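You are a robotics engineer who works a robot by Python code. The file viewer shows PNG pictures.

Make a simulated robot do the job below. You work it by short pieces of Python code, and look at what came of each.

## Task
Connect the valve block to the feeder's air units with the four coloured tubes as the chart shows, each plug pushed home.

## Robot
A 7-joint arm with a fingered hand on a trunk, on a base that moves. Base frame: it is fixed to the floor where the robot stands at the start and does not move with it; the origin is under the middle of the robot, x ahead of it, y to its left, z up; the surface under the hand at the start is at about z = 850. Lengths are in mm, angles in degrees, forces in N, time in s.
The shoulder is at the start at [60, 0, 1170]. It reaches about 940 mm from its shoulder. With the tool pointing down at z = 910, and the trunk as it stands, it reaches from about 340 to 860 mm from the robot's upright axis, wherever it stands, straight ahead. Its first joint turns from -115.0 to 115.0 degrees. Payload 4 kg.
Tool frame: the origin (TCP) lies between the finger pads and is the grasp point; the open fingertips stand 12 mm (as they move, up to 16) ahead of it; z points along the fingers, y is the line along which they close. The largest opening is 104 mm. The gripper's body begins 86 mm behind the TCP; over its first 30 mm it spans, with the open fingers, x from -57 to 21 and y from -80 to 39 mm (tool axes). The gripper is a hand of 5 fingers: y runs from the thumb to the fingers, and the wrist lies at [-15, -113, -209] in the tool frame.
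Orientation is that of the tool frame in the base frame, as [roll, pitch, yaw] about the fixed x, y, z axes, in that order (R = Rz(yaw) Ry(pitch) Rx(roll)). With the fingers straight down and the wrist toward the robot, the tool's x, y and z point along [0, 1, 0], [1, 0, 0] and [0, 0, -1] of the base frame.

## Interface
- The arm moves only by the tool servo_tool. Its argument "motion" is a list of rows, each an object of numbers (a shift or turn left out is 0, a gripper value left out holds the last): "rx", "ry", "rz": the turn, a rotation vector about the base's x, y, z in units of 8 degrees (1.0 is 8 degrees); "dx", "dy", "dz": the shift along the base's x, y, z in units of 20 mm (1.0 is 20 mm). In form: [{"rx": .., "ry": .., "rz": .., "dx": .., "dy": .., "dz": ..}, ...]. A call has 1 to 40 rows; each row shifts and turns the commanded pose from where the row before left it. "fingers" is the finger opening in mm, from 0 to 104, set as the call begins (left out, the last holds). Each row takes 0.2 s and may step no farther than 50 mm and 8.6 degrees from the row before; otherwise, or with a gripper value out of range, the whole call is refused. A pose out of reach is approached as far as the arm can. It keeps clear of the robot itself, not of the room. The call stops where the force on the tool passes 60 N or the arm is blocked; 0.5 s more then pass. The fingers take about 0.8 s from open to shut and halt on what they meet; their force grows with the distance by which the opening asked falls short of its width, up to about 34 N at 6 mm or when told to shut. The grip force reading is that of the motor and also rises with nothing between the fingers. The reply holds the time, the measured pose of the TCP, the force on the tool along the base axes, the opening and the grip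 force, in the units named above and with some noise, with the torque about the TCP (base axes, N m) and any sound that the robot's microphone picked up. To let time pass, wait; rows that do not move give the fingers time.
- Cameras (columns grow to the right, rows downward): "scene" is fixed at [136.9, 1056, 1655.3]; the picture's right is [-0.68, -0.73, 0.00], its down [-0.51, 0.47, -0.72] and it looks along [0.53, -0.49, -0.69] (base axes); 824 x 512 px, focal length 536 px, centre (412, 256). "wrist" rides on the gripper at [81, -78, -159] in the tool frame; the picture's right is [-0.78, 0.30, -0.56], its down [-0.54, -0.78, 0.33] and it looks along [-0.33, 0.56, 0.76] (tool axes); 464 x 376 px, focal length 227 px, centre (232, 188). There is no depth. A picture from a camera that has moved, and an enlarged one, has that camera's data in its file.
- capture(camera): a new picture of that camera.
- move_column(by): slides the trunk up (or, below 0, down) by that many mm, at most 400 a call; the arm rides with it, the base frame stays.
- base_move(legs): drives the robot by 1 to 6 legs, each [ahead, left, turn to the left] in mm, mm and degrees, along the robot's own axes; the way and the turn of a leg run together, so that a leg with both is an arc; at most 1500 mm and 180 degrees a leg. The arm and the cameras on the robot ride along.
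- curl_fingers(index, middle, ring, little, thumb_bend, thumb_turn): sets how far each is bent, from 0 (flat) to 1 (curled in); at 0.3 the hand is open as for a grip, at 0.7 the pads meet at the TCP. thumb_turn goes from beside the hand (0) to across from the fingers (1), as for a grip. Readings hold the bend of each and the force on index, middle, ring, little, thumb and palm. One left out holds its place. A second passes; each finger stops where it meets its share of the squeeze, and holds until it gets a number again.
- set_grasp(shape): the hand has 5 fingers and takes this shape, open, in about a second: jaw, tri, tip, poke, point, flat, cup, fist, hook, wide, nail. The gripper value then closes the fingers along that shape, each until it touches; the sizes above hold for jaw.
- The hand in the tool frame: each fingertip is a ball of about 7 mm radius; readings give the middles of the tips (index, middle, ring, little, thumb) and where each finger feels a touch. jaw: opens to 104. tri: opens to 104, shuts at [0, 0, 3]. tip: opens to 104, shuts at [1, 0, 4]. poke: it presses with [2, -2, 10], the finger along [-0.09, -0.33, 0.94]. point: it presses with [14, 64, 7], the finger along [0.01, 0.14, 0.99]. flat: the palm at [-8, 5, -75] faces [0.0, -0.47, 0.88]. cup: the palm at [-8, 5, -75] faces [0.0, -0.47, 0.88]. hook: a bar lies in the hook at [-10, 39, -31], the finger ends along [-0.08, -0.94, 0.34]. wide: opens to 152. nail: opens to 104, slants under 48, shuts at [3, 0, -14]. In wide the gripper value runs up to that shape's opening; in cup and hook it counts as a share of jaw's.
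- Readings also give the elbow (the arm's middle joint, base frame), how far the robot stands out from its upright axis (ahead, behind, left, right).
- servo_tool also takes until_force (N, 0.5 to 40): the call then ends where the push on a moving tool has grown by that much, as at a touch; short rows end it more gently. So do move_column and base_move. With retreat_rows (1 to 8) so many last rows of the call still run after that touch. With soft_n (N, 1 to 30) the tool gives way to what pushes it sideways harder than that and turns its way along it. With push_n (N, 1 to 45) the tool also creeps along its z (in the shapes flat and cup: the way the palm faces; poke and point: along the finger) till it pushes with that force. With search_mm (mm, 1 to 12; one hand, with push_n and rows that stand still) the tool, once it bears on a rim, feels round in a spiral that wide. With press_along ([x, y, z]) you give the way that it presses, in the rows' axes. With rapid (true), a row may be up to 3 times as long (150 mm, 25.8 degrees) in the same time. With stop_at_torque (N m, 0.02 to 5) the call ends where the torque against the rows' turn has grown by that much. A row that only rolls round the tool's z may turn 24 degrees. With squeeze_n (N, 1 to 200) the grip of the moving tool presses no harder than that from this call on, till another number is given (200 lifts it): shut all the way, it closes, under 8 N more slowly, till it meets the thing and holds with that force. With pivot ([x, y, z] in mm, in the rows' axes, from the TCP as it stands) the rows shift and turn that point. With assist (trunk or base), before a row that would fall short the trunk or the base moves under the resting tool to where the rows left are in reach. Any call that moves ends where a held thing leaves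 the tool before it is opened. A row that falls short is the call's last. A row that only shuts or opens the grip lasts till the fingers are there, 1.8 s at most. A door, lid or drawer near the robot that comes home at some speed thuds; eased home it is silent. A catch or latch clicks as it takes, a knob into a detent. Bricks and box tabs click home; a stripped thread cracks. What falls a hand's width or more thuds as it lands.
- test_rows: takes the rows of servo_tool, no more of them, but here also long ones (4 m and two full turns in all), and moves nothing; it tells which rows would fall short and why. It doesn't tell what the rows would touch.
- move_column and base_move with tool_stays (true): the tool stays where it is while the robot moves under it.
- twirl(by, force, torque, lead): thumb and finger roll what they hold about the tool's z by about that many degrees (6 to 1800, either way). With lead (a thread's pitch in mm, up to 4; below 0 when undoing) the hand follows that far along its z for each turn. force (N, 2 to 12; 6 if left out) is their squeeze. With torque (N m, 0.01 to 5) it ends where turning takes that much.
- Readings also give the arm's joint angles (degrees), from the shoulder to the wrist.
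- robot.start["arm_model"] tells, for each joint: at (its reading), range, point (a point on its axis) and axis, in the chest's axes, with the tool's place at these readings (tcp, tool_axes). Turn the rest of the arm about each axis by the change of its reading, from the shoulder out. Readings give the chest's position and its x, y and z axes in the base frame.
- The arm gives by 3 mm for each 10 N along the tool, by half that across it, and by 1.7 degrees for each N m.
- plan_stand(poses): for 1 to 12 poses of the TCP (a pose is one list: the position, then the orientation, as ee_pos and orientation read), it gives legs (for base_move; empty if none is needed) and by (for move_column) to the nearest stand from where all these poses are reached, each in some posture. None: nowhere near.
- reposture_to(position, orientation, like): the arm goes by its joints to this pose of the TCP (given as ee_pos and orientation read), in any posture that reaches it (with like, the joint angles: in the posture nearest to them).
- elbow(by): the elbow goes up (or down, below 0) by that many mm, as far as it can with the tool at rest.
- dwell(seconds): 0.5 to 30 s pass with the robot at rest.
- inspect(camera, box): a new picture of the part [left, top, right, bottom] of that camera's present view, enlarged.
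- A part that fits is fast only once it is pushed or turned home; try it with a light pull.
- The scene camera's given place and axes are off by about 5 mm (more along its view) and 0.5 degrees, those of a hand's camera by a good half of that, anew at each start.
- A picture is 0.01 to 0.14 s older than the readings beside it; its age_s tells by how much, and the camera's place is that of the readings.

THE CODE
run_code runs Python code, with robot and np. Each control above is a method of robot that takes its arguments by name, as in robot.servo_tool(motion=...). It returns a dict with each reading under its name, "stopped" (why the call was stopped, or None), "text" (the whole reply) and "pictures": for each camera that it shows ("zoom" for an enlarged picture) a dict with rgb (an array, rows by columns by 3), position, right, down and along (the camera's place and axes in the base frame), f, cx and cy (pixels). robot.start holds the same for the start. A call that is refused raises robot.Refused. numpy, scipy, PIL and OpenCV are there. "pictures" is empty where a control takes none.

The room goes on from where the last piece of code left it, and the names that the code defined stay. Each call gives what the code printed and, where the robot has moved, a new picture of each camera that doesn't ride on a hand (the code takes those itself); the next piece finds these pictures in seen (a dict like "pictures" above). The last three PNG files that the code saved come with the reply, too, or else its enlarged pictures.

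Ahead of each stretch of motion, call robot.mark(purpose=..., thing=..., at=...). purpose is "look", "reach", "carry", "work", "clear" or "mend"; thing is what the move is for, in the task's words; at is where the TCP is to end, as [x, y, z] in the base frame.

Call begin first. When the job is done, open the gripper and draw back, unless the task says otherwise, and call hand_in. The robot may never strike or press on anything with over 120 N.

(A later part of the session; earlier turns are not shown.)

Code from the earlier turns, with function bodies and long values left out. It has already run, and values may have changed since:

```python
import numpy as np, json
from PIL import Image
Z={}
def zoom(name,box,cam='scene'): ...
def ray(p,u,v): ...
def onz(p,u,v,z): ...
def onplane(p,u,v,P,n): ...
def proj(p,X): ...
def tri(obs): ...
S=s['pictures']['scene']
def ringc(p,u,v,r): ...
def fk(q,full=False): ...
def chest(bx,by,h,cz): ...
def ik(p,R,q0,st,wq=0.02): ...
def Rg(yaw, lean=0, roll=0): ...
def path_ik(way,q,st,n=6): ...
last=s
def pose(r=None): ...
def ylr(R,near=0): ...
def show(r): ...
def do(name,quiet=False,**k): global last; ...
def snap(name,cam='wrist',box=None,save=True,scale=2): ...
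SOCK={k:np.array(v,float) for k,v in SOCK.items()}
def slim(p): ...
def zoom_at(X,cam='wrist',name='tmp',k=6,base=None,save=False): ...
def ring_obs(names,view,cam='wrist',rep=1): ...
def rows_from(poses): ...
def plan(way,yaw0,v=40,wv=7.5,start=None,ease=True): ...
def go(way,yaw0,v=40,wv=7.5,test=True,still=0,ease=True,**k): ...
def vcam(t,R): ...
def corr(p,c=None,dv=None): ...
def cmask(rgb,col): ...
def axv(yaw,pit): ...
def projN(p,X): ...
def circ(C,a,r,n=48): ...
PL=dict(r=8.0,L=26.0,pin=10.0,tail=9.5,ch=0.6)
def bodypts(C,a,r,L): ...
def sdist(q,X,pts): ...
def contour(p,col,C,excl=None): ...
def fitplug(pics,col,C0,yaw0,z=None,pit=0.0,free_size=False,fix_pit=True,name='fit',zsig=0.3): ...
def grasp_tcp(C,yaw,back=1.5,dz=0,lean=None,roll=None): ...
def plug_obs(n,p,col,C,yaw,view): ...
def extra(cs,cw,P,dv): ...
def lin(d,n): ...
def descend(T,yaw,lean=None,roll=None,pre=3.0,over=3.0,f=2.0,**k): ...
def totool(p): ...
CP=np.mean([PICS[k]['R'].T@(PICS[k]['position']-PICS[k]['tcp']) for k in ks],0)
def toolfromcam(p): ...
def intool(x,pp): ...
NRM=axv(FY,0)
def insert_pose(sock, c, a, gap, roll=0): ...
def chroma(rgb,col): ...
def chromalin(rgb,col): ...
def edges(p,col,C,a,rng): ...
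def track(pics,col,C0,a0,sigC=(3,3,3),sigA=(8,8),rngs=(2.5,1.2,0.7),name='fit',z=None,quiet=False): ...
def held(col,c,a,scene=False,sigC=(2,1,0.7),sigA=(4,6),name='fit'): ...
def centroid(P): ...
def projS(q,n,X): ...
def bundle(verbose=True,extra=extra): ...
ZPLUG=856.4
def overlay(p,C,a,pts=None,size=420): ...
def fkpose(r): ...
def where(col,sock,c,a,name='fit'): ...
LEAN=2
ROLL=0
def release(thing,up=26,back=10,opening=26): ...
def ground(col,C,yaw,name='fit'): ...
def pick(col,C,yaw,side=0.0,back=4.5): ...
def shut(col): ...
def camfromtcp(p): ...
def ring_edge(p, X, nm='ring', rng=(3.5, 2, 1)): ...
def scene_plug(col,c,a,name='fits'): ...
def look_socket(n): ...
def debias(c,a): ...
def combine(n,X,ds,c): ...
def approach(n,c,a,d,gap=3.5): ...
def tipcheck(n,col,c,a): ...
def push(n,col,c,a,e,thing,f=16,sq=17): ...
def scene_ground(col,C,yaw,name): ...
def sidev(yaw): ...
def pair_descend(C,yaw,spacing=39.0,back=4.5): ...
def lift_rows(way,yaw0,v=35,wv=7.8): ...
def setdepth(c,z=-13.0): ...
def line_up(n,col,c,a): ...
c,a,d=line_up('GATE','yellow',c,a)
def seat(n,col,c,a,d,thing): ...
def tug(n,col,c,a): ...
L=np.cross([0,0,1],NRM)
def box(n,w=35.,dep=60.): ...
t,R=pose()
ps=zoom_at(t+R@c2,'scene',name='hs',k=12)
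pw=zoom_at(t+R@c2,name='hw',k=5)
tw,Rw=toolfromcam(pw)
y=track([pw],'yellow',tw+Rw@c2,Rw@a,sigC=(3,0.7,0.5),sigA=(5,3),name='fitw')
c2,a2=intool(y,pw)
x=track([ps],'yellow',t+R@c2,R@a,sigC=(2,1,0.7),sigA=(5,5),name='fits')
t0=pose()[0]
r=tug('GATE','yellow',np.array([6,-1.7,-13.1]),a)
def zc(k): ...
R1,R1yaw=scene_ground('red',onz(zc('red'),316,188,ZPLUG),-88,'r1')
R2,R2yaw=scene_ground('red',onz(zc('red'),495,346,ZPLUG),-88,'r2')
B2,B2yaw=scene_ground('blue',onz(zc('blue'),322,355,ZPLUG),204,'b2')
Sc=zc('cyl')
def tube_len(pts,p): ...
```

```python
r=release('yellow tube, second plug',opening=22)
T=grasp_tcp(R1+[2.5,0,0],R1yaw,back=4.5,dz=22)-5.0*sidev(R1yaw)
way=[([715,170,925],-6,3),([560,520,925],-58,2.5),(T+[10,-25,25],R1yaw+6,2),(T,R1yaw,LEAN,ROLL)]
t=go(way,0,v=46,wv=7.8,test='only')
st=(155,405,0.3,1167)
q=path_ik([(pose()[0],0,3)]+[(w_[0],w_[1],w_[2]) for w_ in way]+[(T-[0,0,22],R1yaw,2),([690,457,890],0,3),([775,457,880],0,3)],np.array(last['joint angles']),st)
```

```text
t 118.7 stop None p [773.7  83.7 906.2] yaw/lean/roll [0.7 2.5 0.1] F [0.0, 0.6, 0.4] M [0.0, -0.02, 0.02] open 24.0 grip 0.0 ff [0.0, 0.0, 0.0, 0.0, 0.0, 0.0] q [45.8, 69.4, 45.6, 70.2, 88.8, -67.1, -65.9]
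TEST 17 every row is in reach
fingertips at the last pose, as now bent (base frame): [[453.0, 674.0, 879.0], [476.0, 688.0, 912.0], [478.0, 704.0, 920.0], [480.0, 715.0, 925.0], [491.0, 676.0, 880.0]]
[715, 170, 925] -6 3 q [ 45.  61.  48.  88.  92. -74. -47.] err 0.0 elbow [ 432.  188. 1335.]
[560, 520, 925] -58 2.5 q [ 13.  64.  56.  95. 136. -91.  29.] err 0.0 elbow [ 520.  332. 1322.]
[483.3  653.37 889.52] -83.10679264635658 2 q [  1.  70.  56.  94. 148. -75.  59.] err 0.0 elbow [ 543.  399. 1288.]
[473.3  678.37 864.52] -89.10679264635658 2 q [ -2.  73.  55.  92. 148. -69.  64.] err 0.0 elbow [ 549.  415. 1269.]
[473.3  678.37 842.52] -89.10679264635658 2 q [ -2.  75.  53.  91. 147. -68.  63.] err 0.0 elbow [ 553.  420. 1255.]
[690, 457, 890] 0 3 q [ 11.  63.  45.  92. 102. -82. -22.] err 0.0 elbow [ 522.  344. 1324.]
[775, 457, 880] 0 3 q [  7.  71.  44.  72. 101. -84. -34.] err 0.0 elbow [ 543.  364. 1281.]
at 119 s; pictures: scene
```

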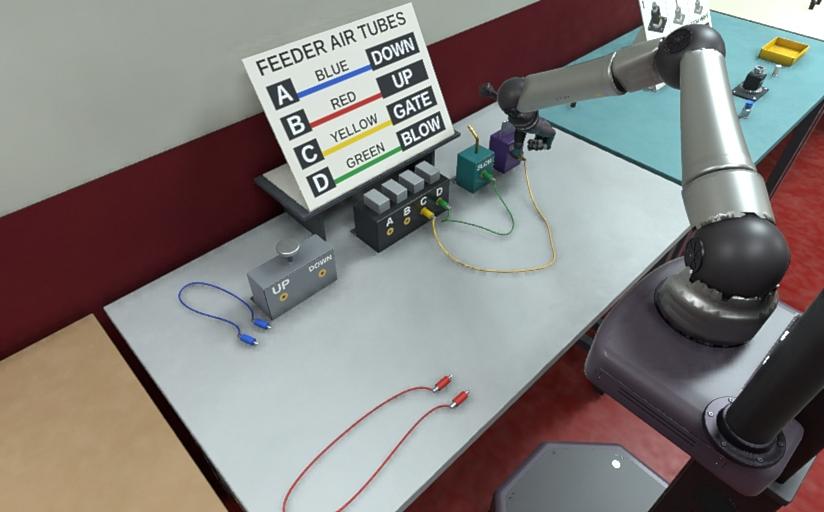

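```python
robot.mark(purpose='reach',thing='red tube, first plug',at=[float(v) for v in T-[0,0,22]])
r=go(way,0,v=46,wv=7.8); print(r['fingertips'])
R1n,R1yaw=ground('red',R1,R1yaw,'r1'); R2n,R2yaw=ground('red',R2,R2yaw,'r2')
p=zoom_at(SOCK['GATE'],'scene',name='hs',k=8,save=True)
```

```text
t 123.3 stop None p [471.2 677.1 863.6] yaw/lean/roll [-89.    2.2   0.1] F [1.0, 0.0, 0.9] M [0.01, -0.04, 0.02] open 24.0 grip 0.1 ff [0.1, 0.0, 0.0, 0.0, 0.0, 0.1] q [0.0, 74.7, 57.6, 92.9, 145.1, -70.4, 66.1]
[[2.9, 19.2, -14.5], [-9.7, -4.0, -48.0], [-25.0, -7.0, -56.5], [-35.7, -9.5, -61.8], [1.7, -18.9, -14.9]]
r1 red [470.44 672.93 856.74 -88.37  -0.  ] sd [0.14 0.15 0.28 0.21 0.01] n [115] med 0.52
by tcp [469.69 673.59 856.13]
r2 red [429.34 672.18 856.51 -88.17  -0.  ] sd [0.22 0.14 0.3  0.32 0.01] n [70] med 0.61
by tcp [428.59 672.85 855.92]
at 123 s; pictures: scene, r1.png, r2.png, hs.png
```

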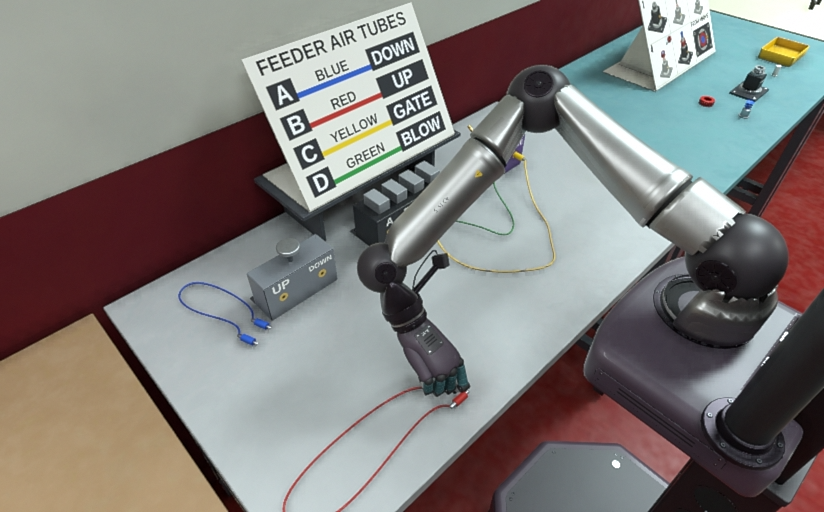

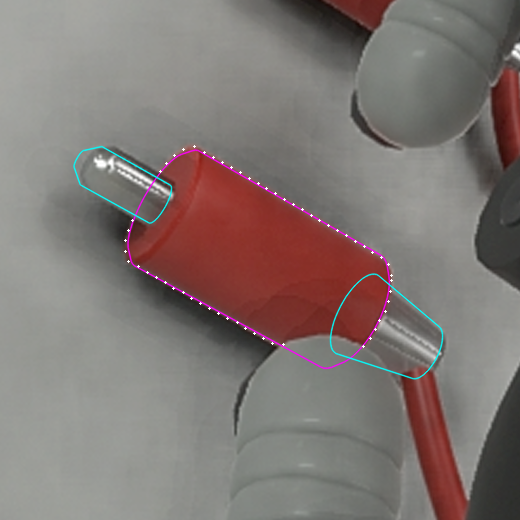

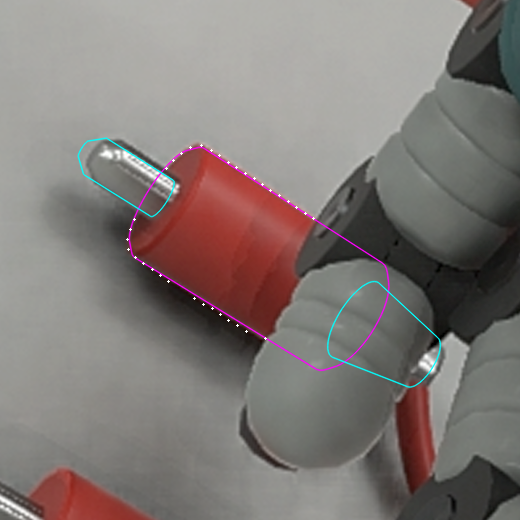

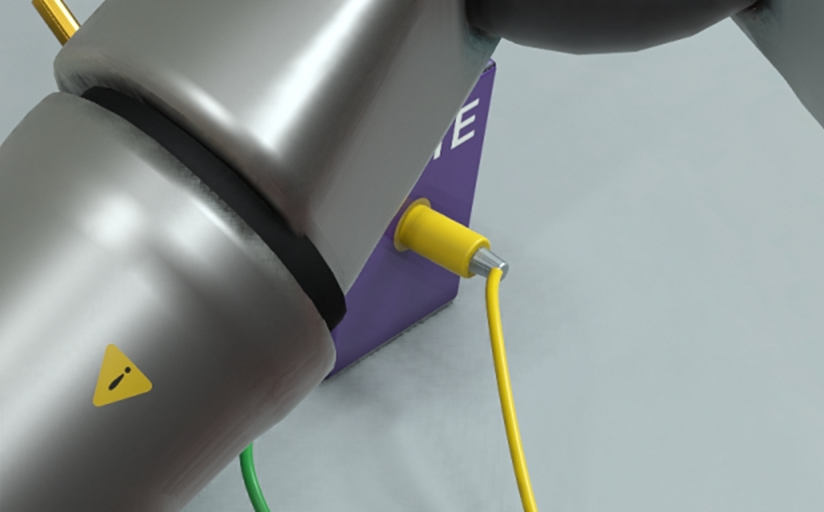

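```python
ok=pair_descend(R1n+[0,-0.3,0],R1yaw,spacing=38.5); print(ok)
if ok:
    c,a=shut('red')
    P=insert_pose(SOCK['B'],np.array([c[0]-0.5,-1.7,-13]),axv(-0.7,3),72); print(P)
    t0=pose()[0]
    rows=lift_rows([(t0+[12,-14,38],-82,2),(P[0]+[-35,22,12],-12,3),P],-88,v=40)
    print(len(rows),robot.test_rows(motion=rows)['text'])
```

```text
t 127.9 stop stopped in row 20: the force on the tool changed by as much as was asked; the commanded pose now lies on the row's line, as far along as the tool got p [470.7 678.9 842.4] yaw/lean/roll [-88.41   1.9   -0.4 ] F [0.0, -0.3, 1.3] M [-0.01, -0.01, 0.01] open 22.4 grip 0.1 ff [1.2, 0.0, 0.1, 0.0, 0.7, 0.0] q [-1.1, 77.3, 56.3, 91.2, 144.0, -69.6, 64.9]
aim [470.3  679.73 842.52] [[6.0, 14.0, -6.4], None, None, None, [0.6, -19.8, -6.9]] 20
True
t 129.6 stop None p [470.4 679.1 841.9] yaw/lean/roll [-88.42   1.9   -0.5 ] F [-0.6, -0.7, 3.2] M [-0.03, 0.03, 0.01] open 9.3 grip 7.7 ff [10.9, 0.0, 0.1, 0.0, 7.6, 0.0] q [-1.2, 77.5, 56.3, 91.1, 144.0, -69.6, 64.9]
[[4.7, 9.9, -14.0], [-9.3, -3.5, -55.2], [-25.2, -7.1, -64.0], [-36.2, -6.6, -68.8], [2.6, -13.3, -15.9]] [[4.3, 8.7, -11.8], None, None, None, [2.5, -7.0, -15.0]]
fit red [473.24 673.57 857.61 -87.05  -0.15] sd [0.19 0.19 0.35 0.34 0.49] n [105] med 0.41
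in tool [  8.59  -2.25 -14.71] [-1.36  1.99]
(array([691.48, 455.47, 880.3 ]), np.float64(0.6209593733070043), np.float64(3.000223498670426), 0)
15 every row is in reach
fingertips at the last pose, as now bent (base frame): [[695.0, 446.0, 894.0], [680.0, 459.0, 936.0], [663.0, 462.0, 943.0], [652.0, 462.0, 947.0], [694.0, 469.0, 896.0]]
at 130 s; pictures: scene, h1.png, fit.png
```

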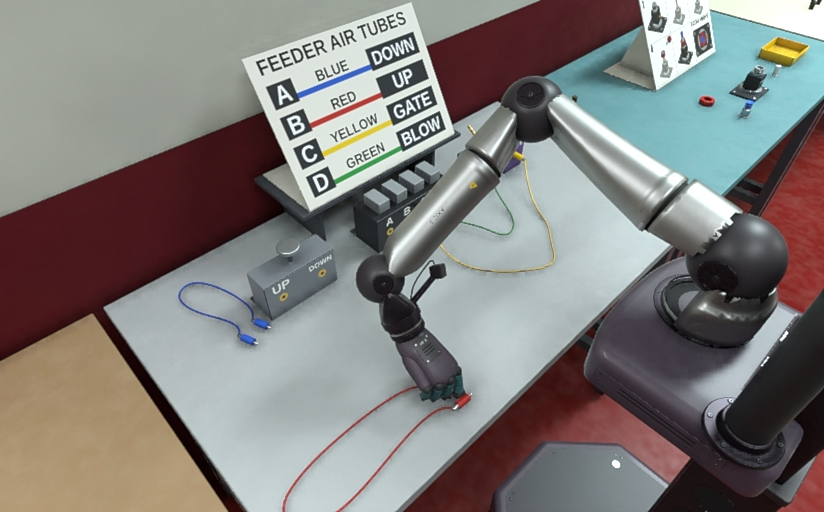

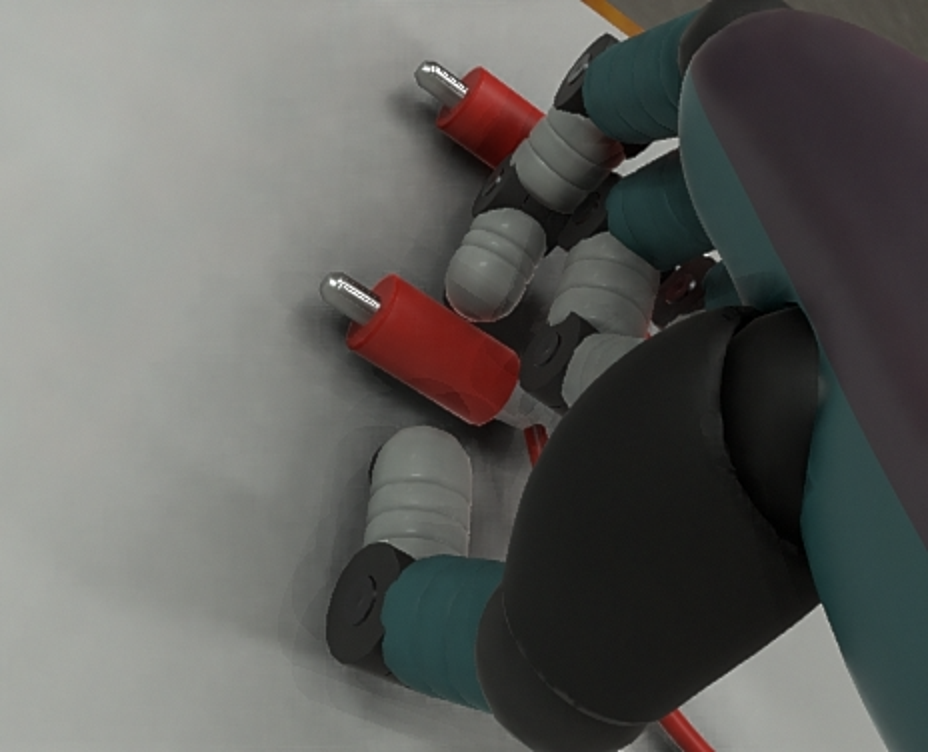

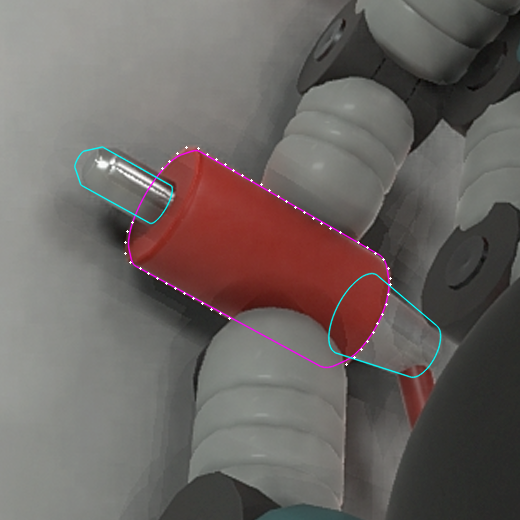

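```python
robot.mark(purpose='carry',thing='red tube, first plug to B',at=[773,457,880])
r=do('servo_tool',motion=rows,squeeze_n=11,fingers=0)
c,a,d=line_up('B','red',c,a)
```

```text
t 133.4 stop None p [693.  456.9 881.4] yaw/lean/roll [0.61 3.1  0.1 ] F [0.8, 0.4, 0.6] M [0.03, -0.04, -0.02] open 7.2 grip 10.6 ff [10.0, 0.0, 0.0, 0.0, 9.9, 0.0] q [14.0, 67.0, 49.8, 92.4, 97.6, -84.6, -21.3]
fit1 red [698.88 458.16 895.37  -0.64  -0.98] sd [0.21 0.24 0.45 1.31 2.45] n [103] med 0.3
in tool [  8.78  -2.55 -13.92] axis yaw/pitch in tool [1.23 4.04] tip [ 31.66  -2.06 -12.3 ] tip in base [721.82 457.9  894.98]
plug [  8.34  -2.13 -12.94] [1.   0.01 0.02]
B by tcp [2.41 0.15 0.  ] by cam [ 0.21 -1.    0.  ]
fits red [701.72 459.68 895.11  -0.67   2.3 ] sd [0.46 0.46 0.57 1.14 1.3 ] n [49] med 0.54
scene shift [1.12 0.6  0.33]
delta [-1.96  1.84  2.91]
at 133 s; pictures: scene, fit1.png, ring.png, fits.png
```

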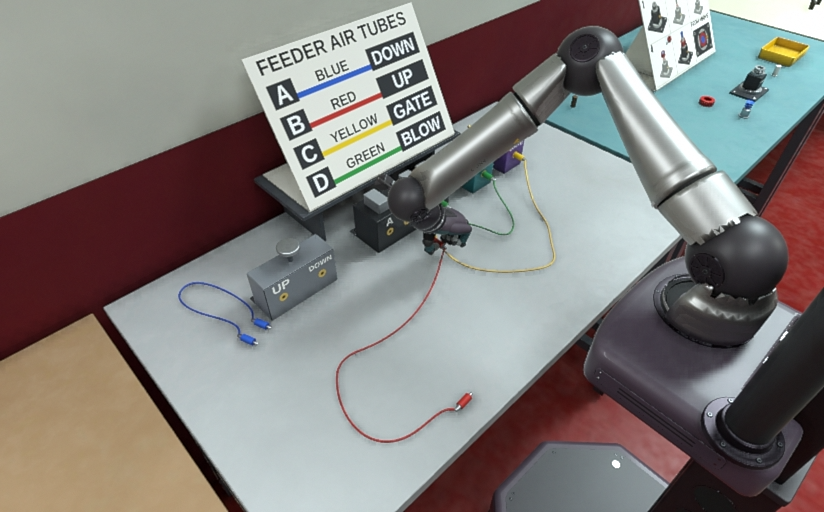

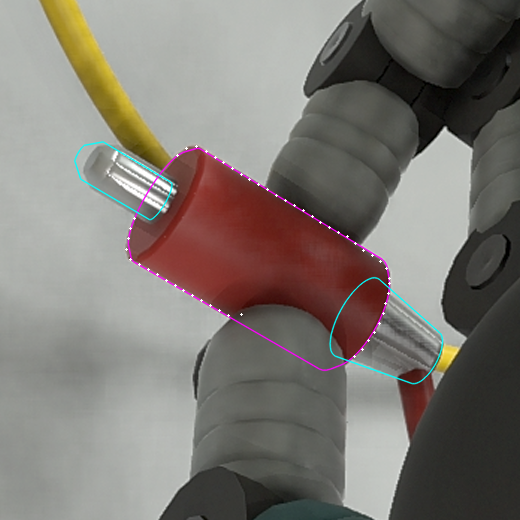

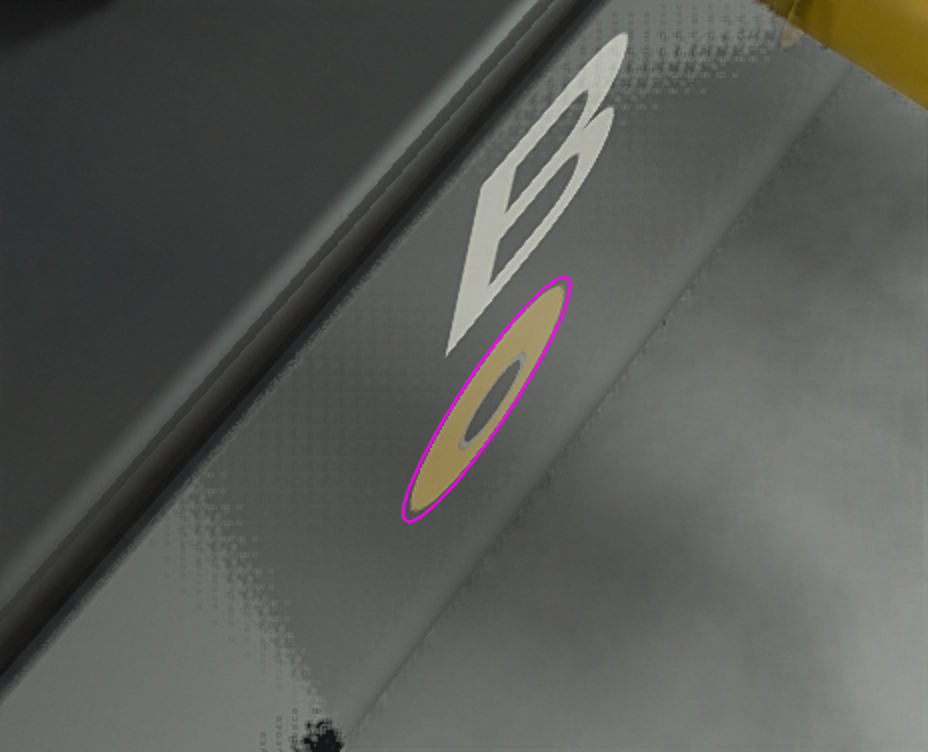

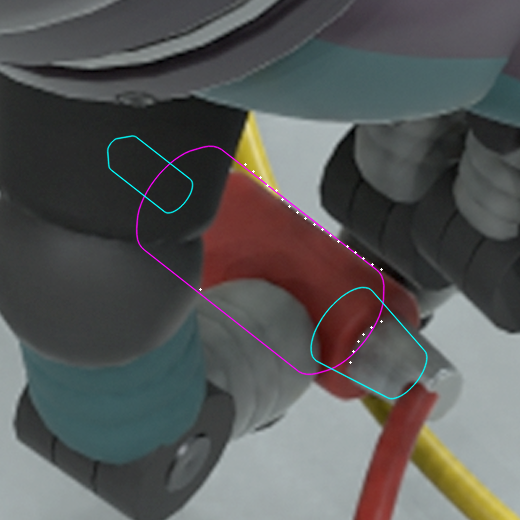

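```python
_edges=edges
def edges(p,col,C,a,rng):
    e,sc=_edges(p,col,C,a,rng)
    if p.get('cam')=='scene' and len(e):
        q=corr(p); L_=PL['L']
        if (C-q['position'])@a>0:
            X=np.vstack([circ(C-a*L_/2,a,4.8),circ(C-a*(L_/2+PL['tail']),a,3.2)]); e=e[sdist(q,X,e)>0.3*sc]
    return e,sc
def scene_plug(col,c,a,name='fits',d0=np.zeros(3)):
    t,R=pose(); C=t+R@c; ps=zoom_at(C,'scene',name='hs',k=12)
    x=track([ps],col,C+d0,R@a,sigC=(1.2,1.2,1.2),sigA=(1.5,1.5),rngs=(2.5,2,1.2,0.7),name=name)
    print('scene shift',x[:3]-C); return (x[:3]-C)/1.25*1.08
X=look_socket('B'); ds=scene_plug('red',c,a,d0=np.array([-2.4,-0.1,0])); d=combine('B',X,ds,c)
```

```text
B by tcp [2.41 0.14 0.  ] by cam [ 0.22 -1.03  0.  ]
fits red [697.24 458.93 894.02  -0.06   1.94] sd [0.63 0.65 0.82 0.97 1.19] n [64] med 0.36
scene shift [-3.37 -0.16 -0.75]
delta [-2.2  -1.09 -1.88]
at 133 s; pictures: ring.png, fits.png
```

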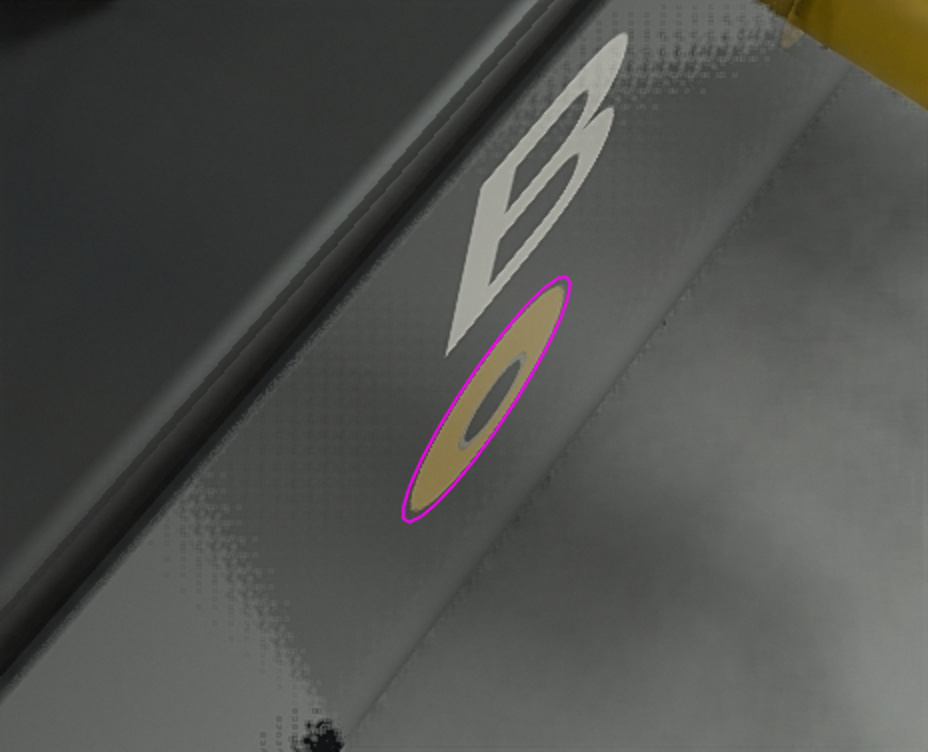

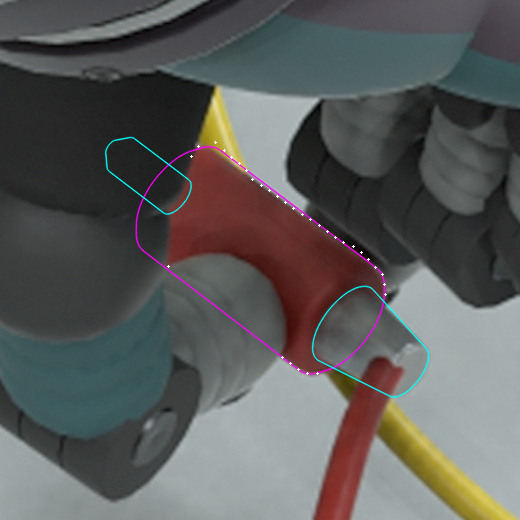

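```python
def combine(n,X,ds,c):
    t,R=pose(); rw=SOCK[n]-(t+R@CP); rs=(t+R@c)-corr(dict(S,cam='scene'))['position']; rs/=np.linalg.norm(rs)
    A=[np.array([1,0,-rw[0]/rw[2]])/0.6,np.array([0,1,-rw[1]/rw[2]])/0.4]; b=[-(X-SOCK[n])[0]/0.6,-(X-SOCK[n])[1]/0.4]
    if ds is not None:
        M=np.eye(3)-np.outer(rs,rs); A+=list(M/0.7); b+=list(M@ds*1.25/0.7)
    A+=list(np.diag([1/2.,1/1.2,1/0.7])); b+=[0,0,0]
    d=np.linalg.lstsq(np.array(A),np.array(b),rcond=None)[0]; print('delta',d); return d
def tipcheck(n,col,c,a,d0=np.zeros(3)):
    t,R=pose(); ds=scene_plug(col,c,a,d0=d0); L=np.cross([0,0,1],NRM); f=lambda e:np.array([e@NRM,e@L,e[2]])
    tip=c+a*22.95; e=t+R@tip-SOCK[n]; tw,Rw=toolfromcam(snap('_w',save=False)); tf,Rf=fkpose(last)
    e2=f(e+ds*1.25); print('tip vs socket (along,left,up): reading',f(e),'cam',f(tw+Rw@tip-SOCK[n]),'fk',f(tf+Rf@tip-SOCK[n]),'with scene',e2); return e2
d=combine('B',X,ds,c)
r=approach('B',c,a,d); e=tipcheck('B','red',c,a,d0=d*0.5)
```

```text
delta [-2.68 -0.33 -0.45]
t 135.0 stop None p [759.3 454.8 881.6] yaw/lean/roll [2.1 0.8 0. ] F [0.6, -0.9, -0.6] M [0.02, -0.03, 0.03] open 7.5 grip 10.8 ff [11.1, 0.1, 0.0, 0.0, 11.4, 0.0] q [10.9, 72.0, 49.4, 76.0, 97.2, -86.9, -34.7]
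fits red [765.46 457.2  893.52   1.67  -1.3 ] sd [0.67 0.63 0.79 0.94 1.08] n [92] med 0.62
scene shift [-1.91 -0.03 -1.14]
tip vs socket (along,left,up): reading [-3.51 -1.54  0.77] cam [-3.83 -1.81 -0.14] fk [-3.84 -2.04 -0.29] with scene [-5.57 -1.53 -0.46]
at 135 s; pictures: scene, fits.png
```

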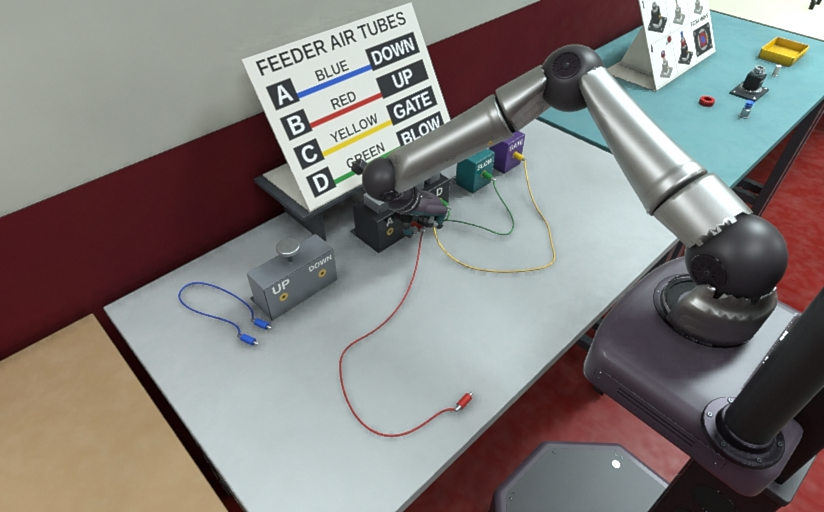

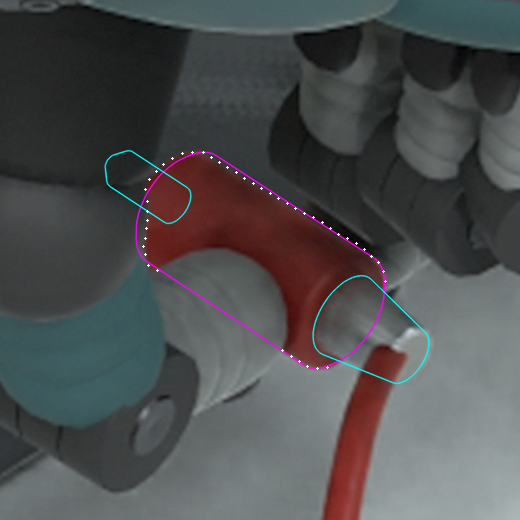

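```python
e=np.array([-5.2,-1.1,-0.45])
r=push('B','red',c,a,e,'red tube, first plug into B')
if r.get('heard'): r=tug('B','red',c,a)
```

```text
t 137.9 stop stopped in row 12: the force on the tool changed by as much as was asked; the commanded pose now lies on the row's line, as far along as the tool got p [773.6 455.6 880.2] yaw/lean/roll [2.2 1.1 0.2] F [-4.6, -0.2, 0.2] M [0.04, -0.1, -0.02] open 6.7 grip 17.0 ff [15.9, 0.0, 0.1, 0.1, 16.2, 0.1] q [9.9, 73.0, 49.0, 72.5, 97.0, -86.9, -36.7]
moved [14.3  0.8 -1.4] heard None []
fits red [777.22 457.89 893.18   2.1   -0.71] sd [0.5  0.43 0.54 1.08 1.29] n [81] med 0.24
fitw red [777.5  457.62 893.53   2.8   -0.53] sd [0.28 0.35 0.47 1.37 1.8 ] n [34] med 0.22
body front vs face (along, left, up): scene [-3.6  -1.17 -0.53] wrist [-3.33 -1.45 -0.17] by tcp [-1.58 -1.39 -0.27] in tool [  5.97  -1.94 -13.12]
at 138 s; pictures: scene, fits.png, fitw.png
```

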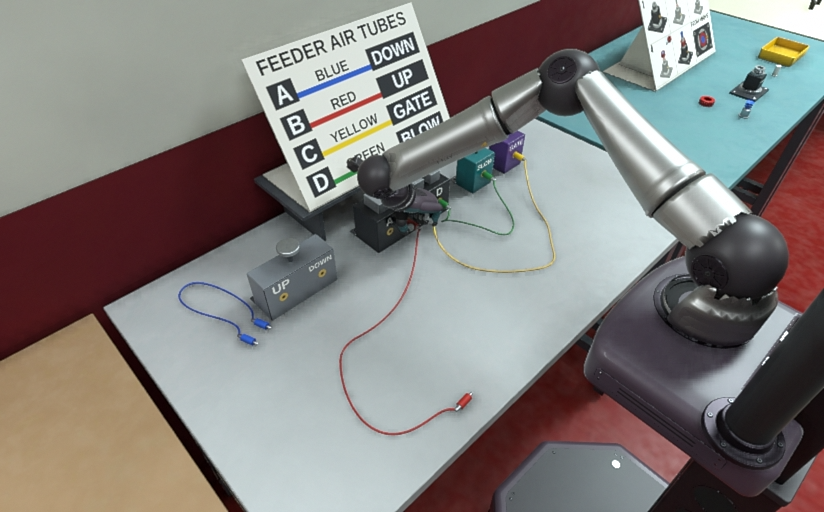

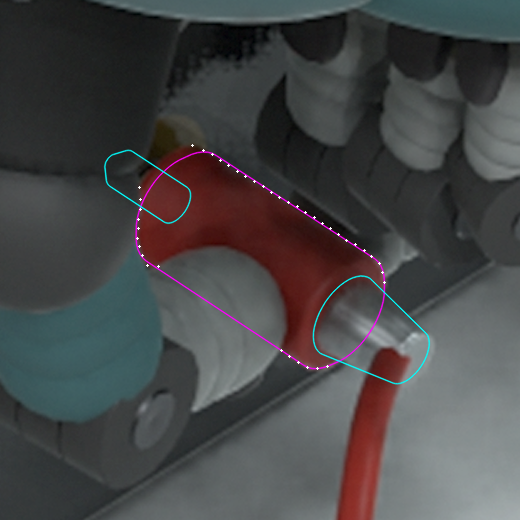

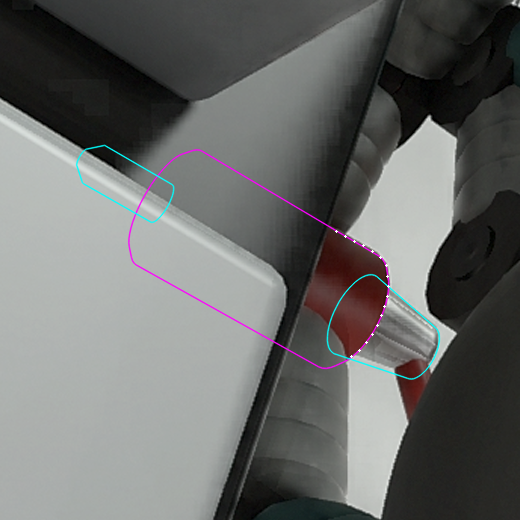

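```python
t0=pose()[0]
rows=lin(L*1.3+[0,0,0.4],1)+[dict(dx=0.0)]+lin(NRM*14,11); rows[0]['ry']=-1.2/8
r=do('servo_tool',motion=rows,until_force=15,squeeze_n=21,fingers=0)
print(pose()[0]-t0,r.get('heard'),r['fingertips'],r.get('touch'))
c=np.array([6.0,-1.9,-13.1]); where('red',SOCK['B'],c,a)
if r.get('heard'): r=tug('B','red',c+[1,0,0],a)
```

```text
t 140.9 stop stopped in row 12: the force on the tool changed by as much as was asked; the commanded pose now lies on the row's line, as far along as the tool got p [777.9 456.9 880.4] yaw/lean/roll [1.9 2.5 0.1] F [-9.1, -0.7, 0.8] M [-0.01, -0.12, -0.07] open 6.7 grip 21.5 ff [20.2, 0.0, 0.1, 0.0, 19.9, 0.0] q [9.7, 72.9, 48.8, 72.7, 96.4, -86.2, -35.5]
[4.3 1.3 0.2] snap [[2.9, 10.1, -13.4], [-8.9, -2.4, -57.0], [-25.0, -3.3, -66.2], [-37.4, -6.4, -71.1], [1.2, -11.8, -16.2]] [[3.3, 6.2, -13.6], None, None, None, [1.0, -7.6, -16.4]]
fits red [780.32 458.83 893.72   1.91   0.48] sd [0.51 0.43 0.54 1.09 1.32] n [78] med 0.26
fitw red [780.94 458.88 893.69   2.22   0.74] sd [0.27 0.28 0.46 1.05 1.65] n [31] med 0.12
body front vs face (along, left, up): scene [-0.47 -0.31  0.01] wrist [ 0.14 -0.27 -0.02] by tcp [ 1.93 -0.69  0.2 ] in tool [  5.47  -1.46 -13.28]
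t 142.4 stop None p [774.6 456.6 880.1] yaw/lean/roll [2.  2.4 0.1] F [5.5, 0.1, 0.7] M [0.0, 0.1, -0.05] open 6.4 grip 20.9 ff [20.0, 0.0, 0.0, 0.1, 19.5, 0.1] q [9.9, 72.5, 48.9, 73.6, 96.5, -86.2, -35.1]
pull 5.9011697430047345 [4.38, -0.88, -0.55] None
fits red [780.84 458.91 893.32   1.26   0.99] sd [0.52 0.43 0.54 1.14 1.4 ] n [83] med 0.36
fitw red [780.25 459.93 893.06   1.29   0.97] sd [0.26 0.36 0.47 1.42 1.83] n [31] med 0.11
body front vs face (along, left, up): scene [ 0.04 -0.23 -0.39] wrist [-0.52  0.8  -0.65] by tcp [ 0.73 -0.68 -0.16] in tool [  7.55  -1.66 -13.14]
at 142 s; pictures: scene, fits.png, fitw.png
```

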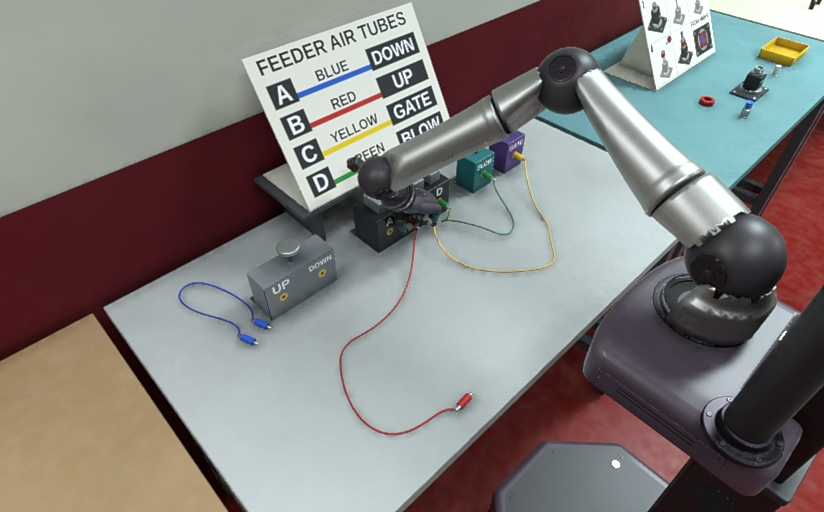

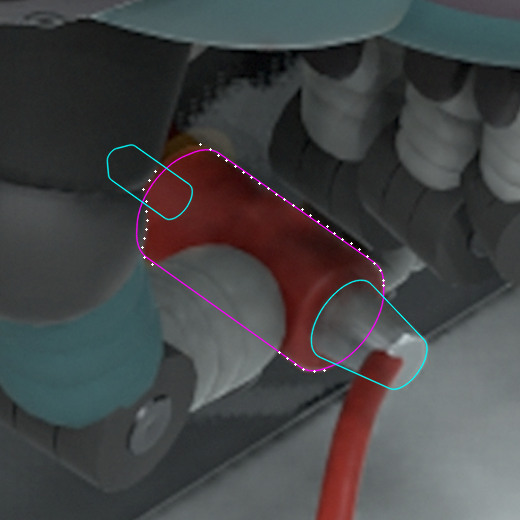

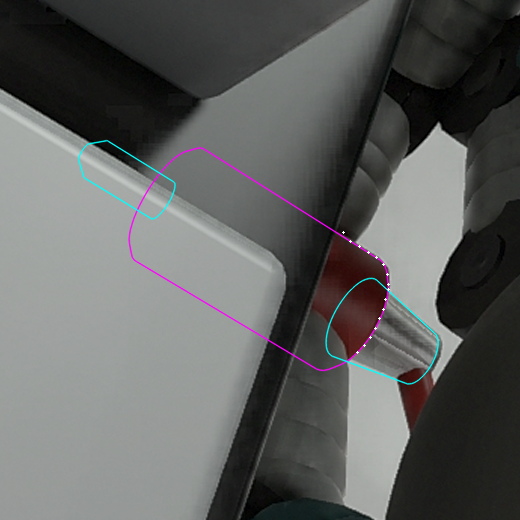

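```python
t0,R=pose()
robot.mark(purpose='clear',thing='red tube, first plug',at=[712,462,938])
rows=[dict(dx=0.0)]*2+lin(np.array([0,0,8])-NRM*2,1)+plan([(t0+[-12,0,28],2,2.4),([712,462,938],12,2)],0,v=26,start=(t0+np.array([0,0,8])-NRM*2,R))
r=do('servo_tool',motion=rows,fingers=20)
robot.mark(purpose='reach',thing='blue tube, first plug',at=[772,893,843])
r=do('base_move',legs=[[0,215,0]]); print(r['robot x, y, heading'])
B2yaw=202.1; xh=axv(B2yaw,0); yh=sidev(B2yaw)
T=np.r_[(B2-xh*3.0+yh*12)[:2],888]; print(T)
way=[([688,790,962],100,2),([742,885,930],186,2),(T,B2yaw,LEAN,ROLL)]
t=go(way,10,v=42,wv=8,test='only')
st=(155,620,0.3,1167)
q=path_ik([(pose()[0],12,2)]+[(w_[0],w_[1],w_[2]) for w_ in way]+[([772,893,843],202,2),([700,890,980],180,2),([500,860,1120],130,2),([480,660,1090],60,2),([690,507,885],0,3)],np.array(last['joint angles']),st)
```

```text
t 146.0 stop None p [709.4 463.8 939.5] yaw/lean/roll [12.   2.2  0. ] F [0.1, -0.2, 0.0] M [-0.05, -0.02, 0.02] open 20.0 grip 0.1 ff [0.0, 0.0, 0.0, 0.0, 0.0, 0.0] q [15.9, 60.2, 53.5, 94.0, 97.0, -84.6, -34.1]
t 148.0 stop None p [707.7 678.5 939. ] yaw/lean/roll [12.1  2.1 -0.1] F [0.1, 0.2, 0.1] M [0.0, -0.03, 0.01] open 20.0 grip 0.1 ff [0.0, 0.0, 0.1, 0.0, 0.0, 0.1] q [15.9, 60.2, 53.5, 93.9, 97.1, -84.7, -34.1]
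[158.5, 614.6, 0.5]
[771.36 883.89 888.  ]
TEST 25 every row is in reach
fingertips at the last pose, as now bent (base frame): [[763.0, 899.0, 902.0], [783.0, 885.0, 936.0], [799.0, 888.0, 943.0], [810.0, 891.0, 949.0], [776.0, 867.0, 903.0]]
[688, 790, 962] 100 2 q [ 28.  54.  61. 113.  72. -41. -90.] err 0.0 elbow [ 464.  489. 1375.]
[742, 885, 930] 186 2 q [  -8.   60.   12.   67.   33.   54. -100.] err 98.9 elbow [ 514.  664. 1343.]
[771.36 883.89 888.  ] 202.1 2 q [ -10.   74.   12.   45.   26.   70. -108.] err 0.0 elbow [ 545.  680. 1262.]
[772, 893, 843] 202 2 q [ -11.   80.   12.   41.   26.   69. -109.] err 0.0 elbow [ 552.  689. 1227.]
[700, 890, 980] 180 2 q [ -9.  48.  13.  81.  36.  48. -96.] err 0.0 elbow [ 471.  659. 1402.]
[500, 860, 1120] 130 2 q [-14.  -6.  20. 128.  18.  22. -19.] err 0.0 elbow [ 179.  609. 1515.]
[480, 660, 1090] 60 2 q [-26. -18.   0. 143. -47.  42.  90.] err 2.3 elbow [ 117.  570. 1500.]
[690, 507, 885] 0 3 q [ -6.  50.  -9.  99. -50.  41. 134.] err 0.0 elbow [ 482.  650. 1391.]
at 148 s; pictures: scene
```

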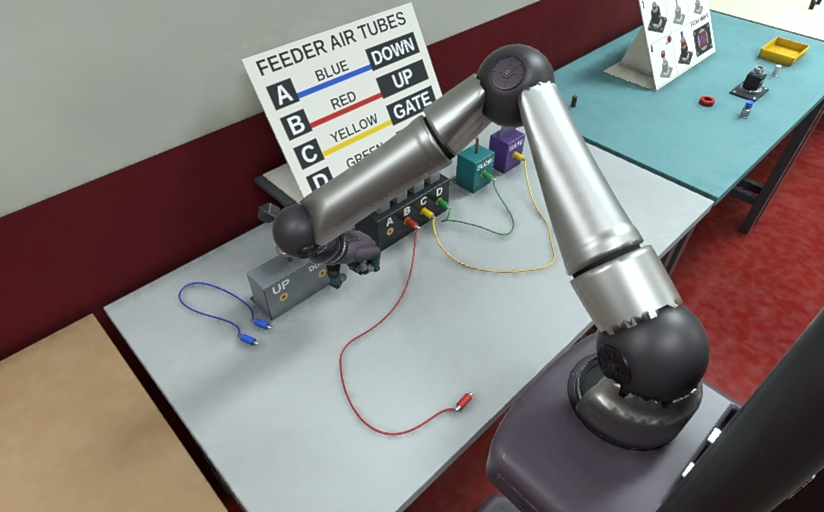

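```python
p=snap('w9')
for n in ('DOWN','UP','A'):
    try: X=look_socket(n); Image.open('ring.png').save('ring_'+n+'.png') if n!='A' else None
    except Exception as ex: print(n,'no',ex)
import os
for f_ in ('ring.png',): os.remove(f_)
```

```text
DOWN by tcp [ 1.76 -0.4   0.  ] by cam [ 1.4  -1.36  0.  ]
UP by tcp [ 1.8  -0.04  0.  ] by cam [ 1.34 -1.04  0.  ]
A by tcp [ 1.47 -1.14  0.  ] by cam [ 1.29 -2.16  0.  ]
at 148 s; pictures: w9.png, ring_DOWN.png, ring_UP.png
```

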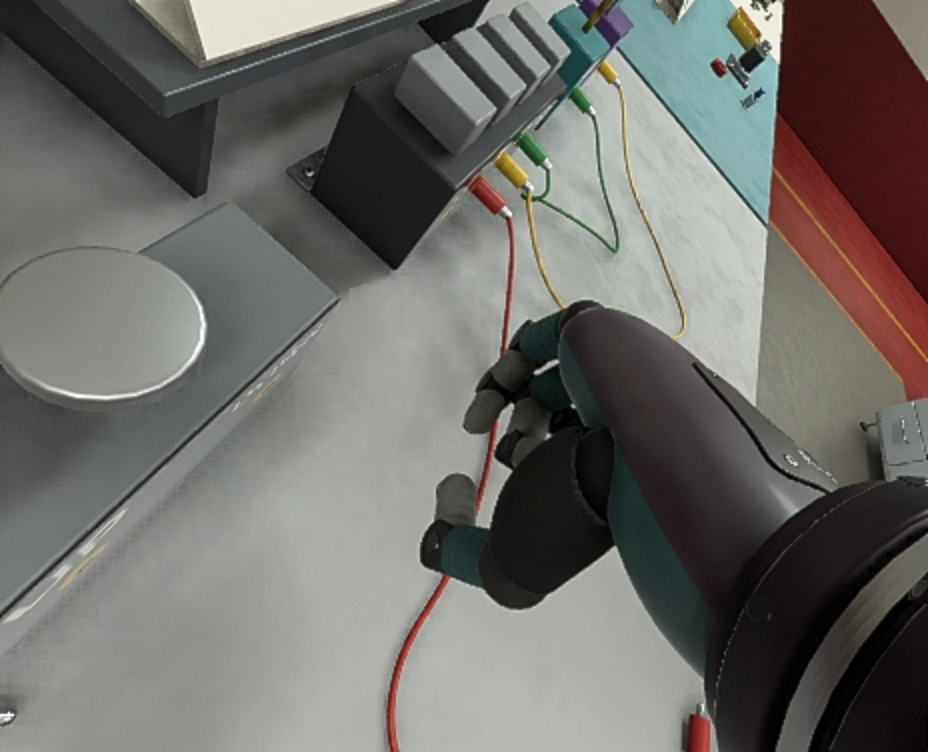

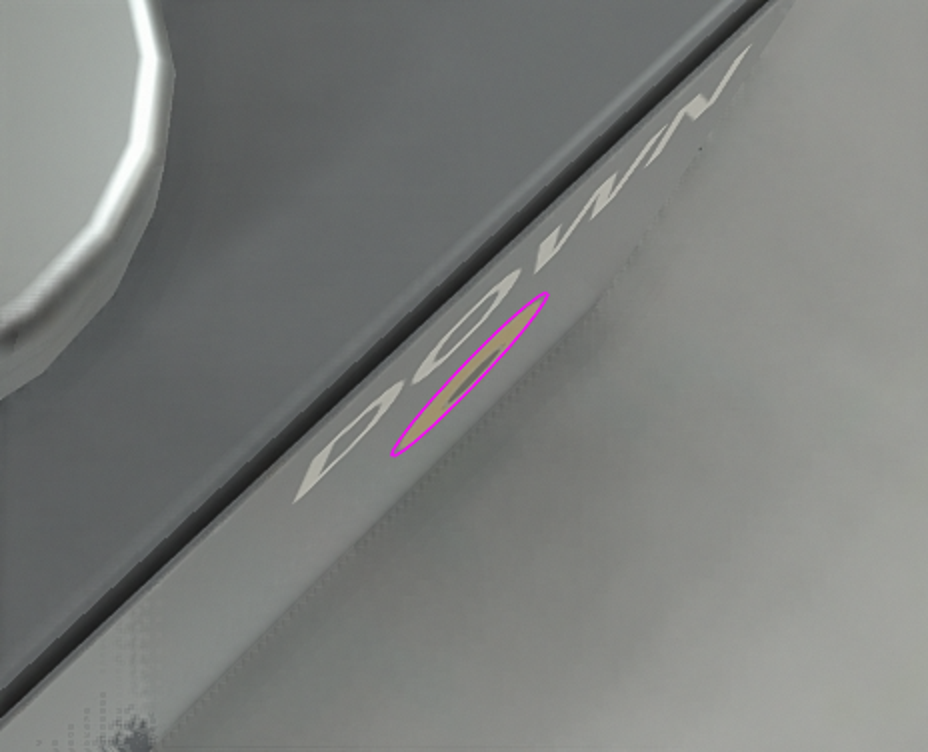

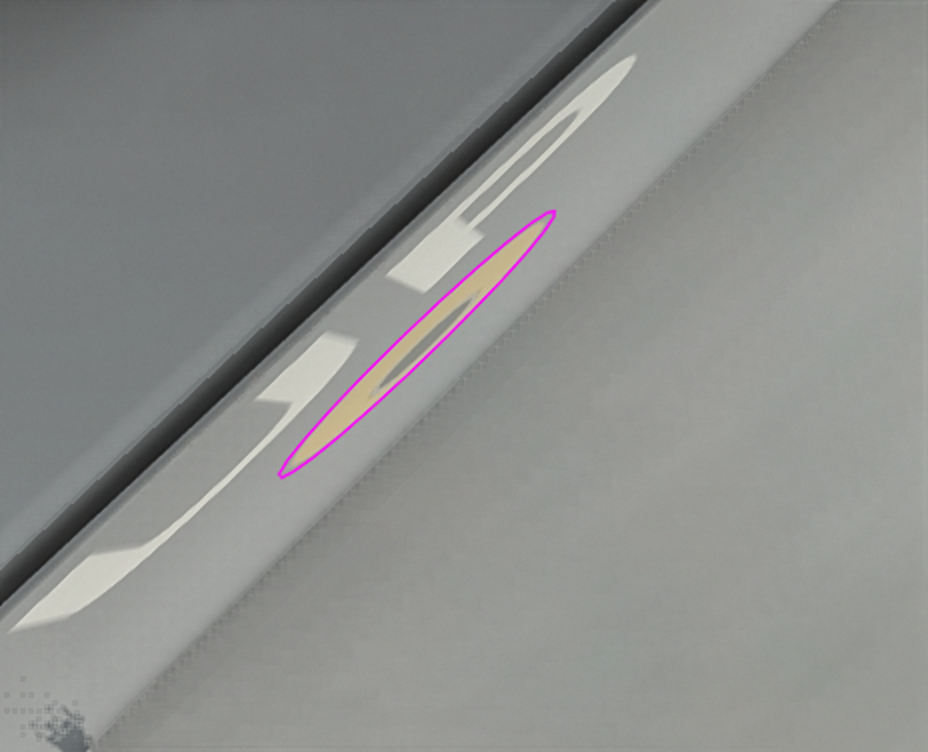

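```python
T=T+[1.7,0,0]; way[-1]=(T,B2yaw,LEAN,ROLL)
r=go(way,10,v=42,wv=8,fingers=52); print(r['fingertips'],r['bend'])
B2n,B2yaw=ground('blue',B2+[1.7,0,0],B2yaw,'b2')
p=snap('w10')
p=zoom_at(pose()[0]+[10,-20,0],'scene',name='hs',k=4,save=True)
```

```text
t 154.5 stop None p [773.2 882.9 888.2] yaw/lean/roll [202.    2.3   0.1] F [0.2, -0.1, 0.0] M [-0.01, -0.02, 0.01] open 52.6 grip 0.1 ff [0.0, 0.0, 0.0, 0.0, 0.0, 0.0] q [-13.1, 74.0, 4.8, 44.3, 33.5, 72.1, -109.8]
[[1.6, 33.0, -11.2], [-8.7, -3.3, -48.3], [-24.9, -6.9, -55.7], [-35.3, -7.9, -62.1], [0.9, -34.6, -11.7]] [0.57, 0.93, 0.95, 0.97, 0.38, 1.0]
b2 blue [ 777.28  870.54  856.63 -158.23   -0.  ] sd [0.1  0.13 0.28 0.16 0.01] n [131] med 0.28
by tcp [776.41 869.01 856.2 ]
at 154 s; pictures: scene, b2.png, w10.png, hs.png
```

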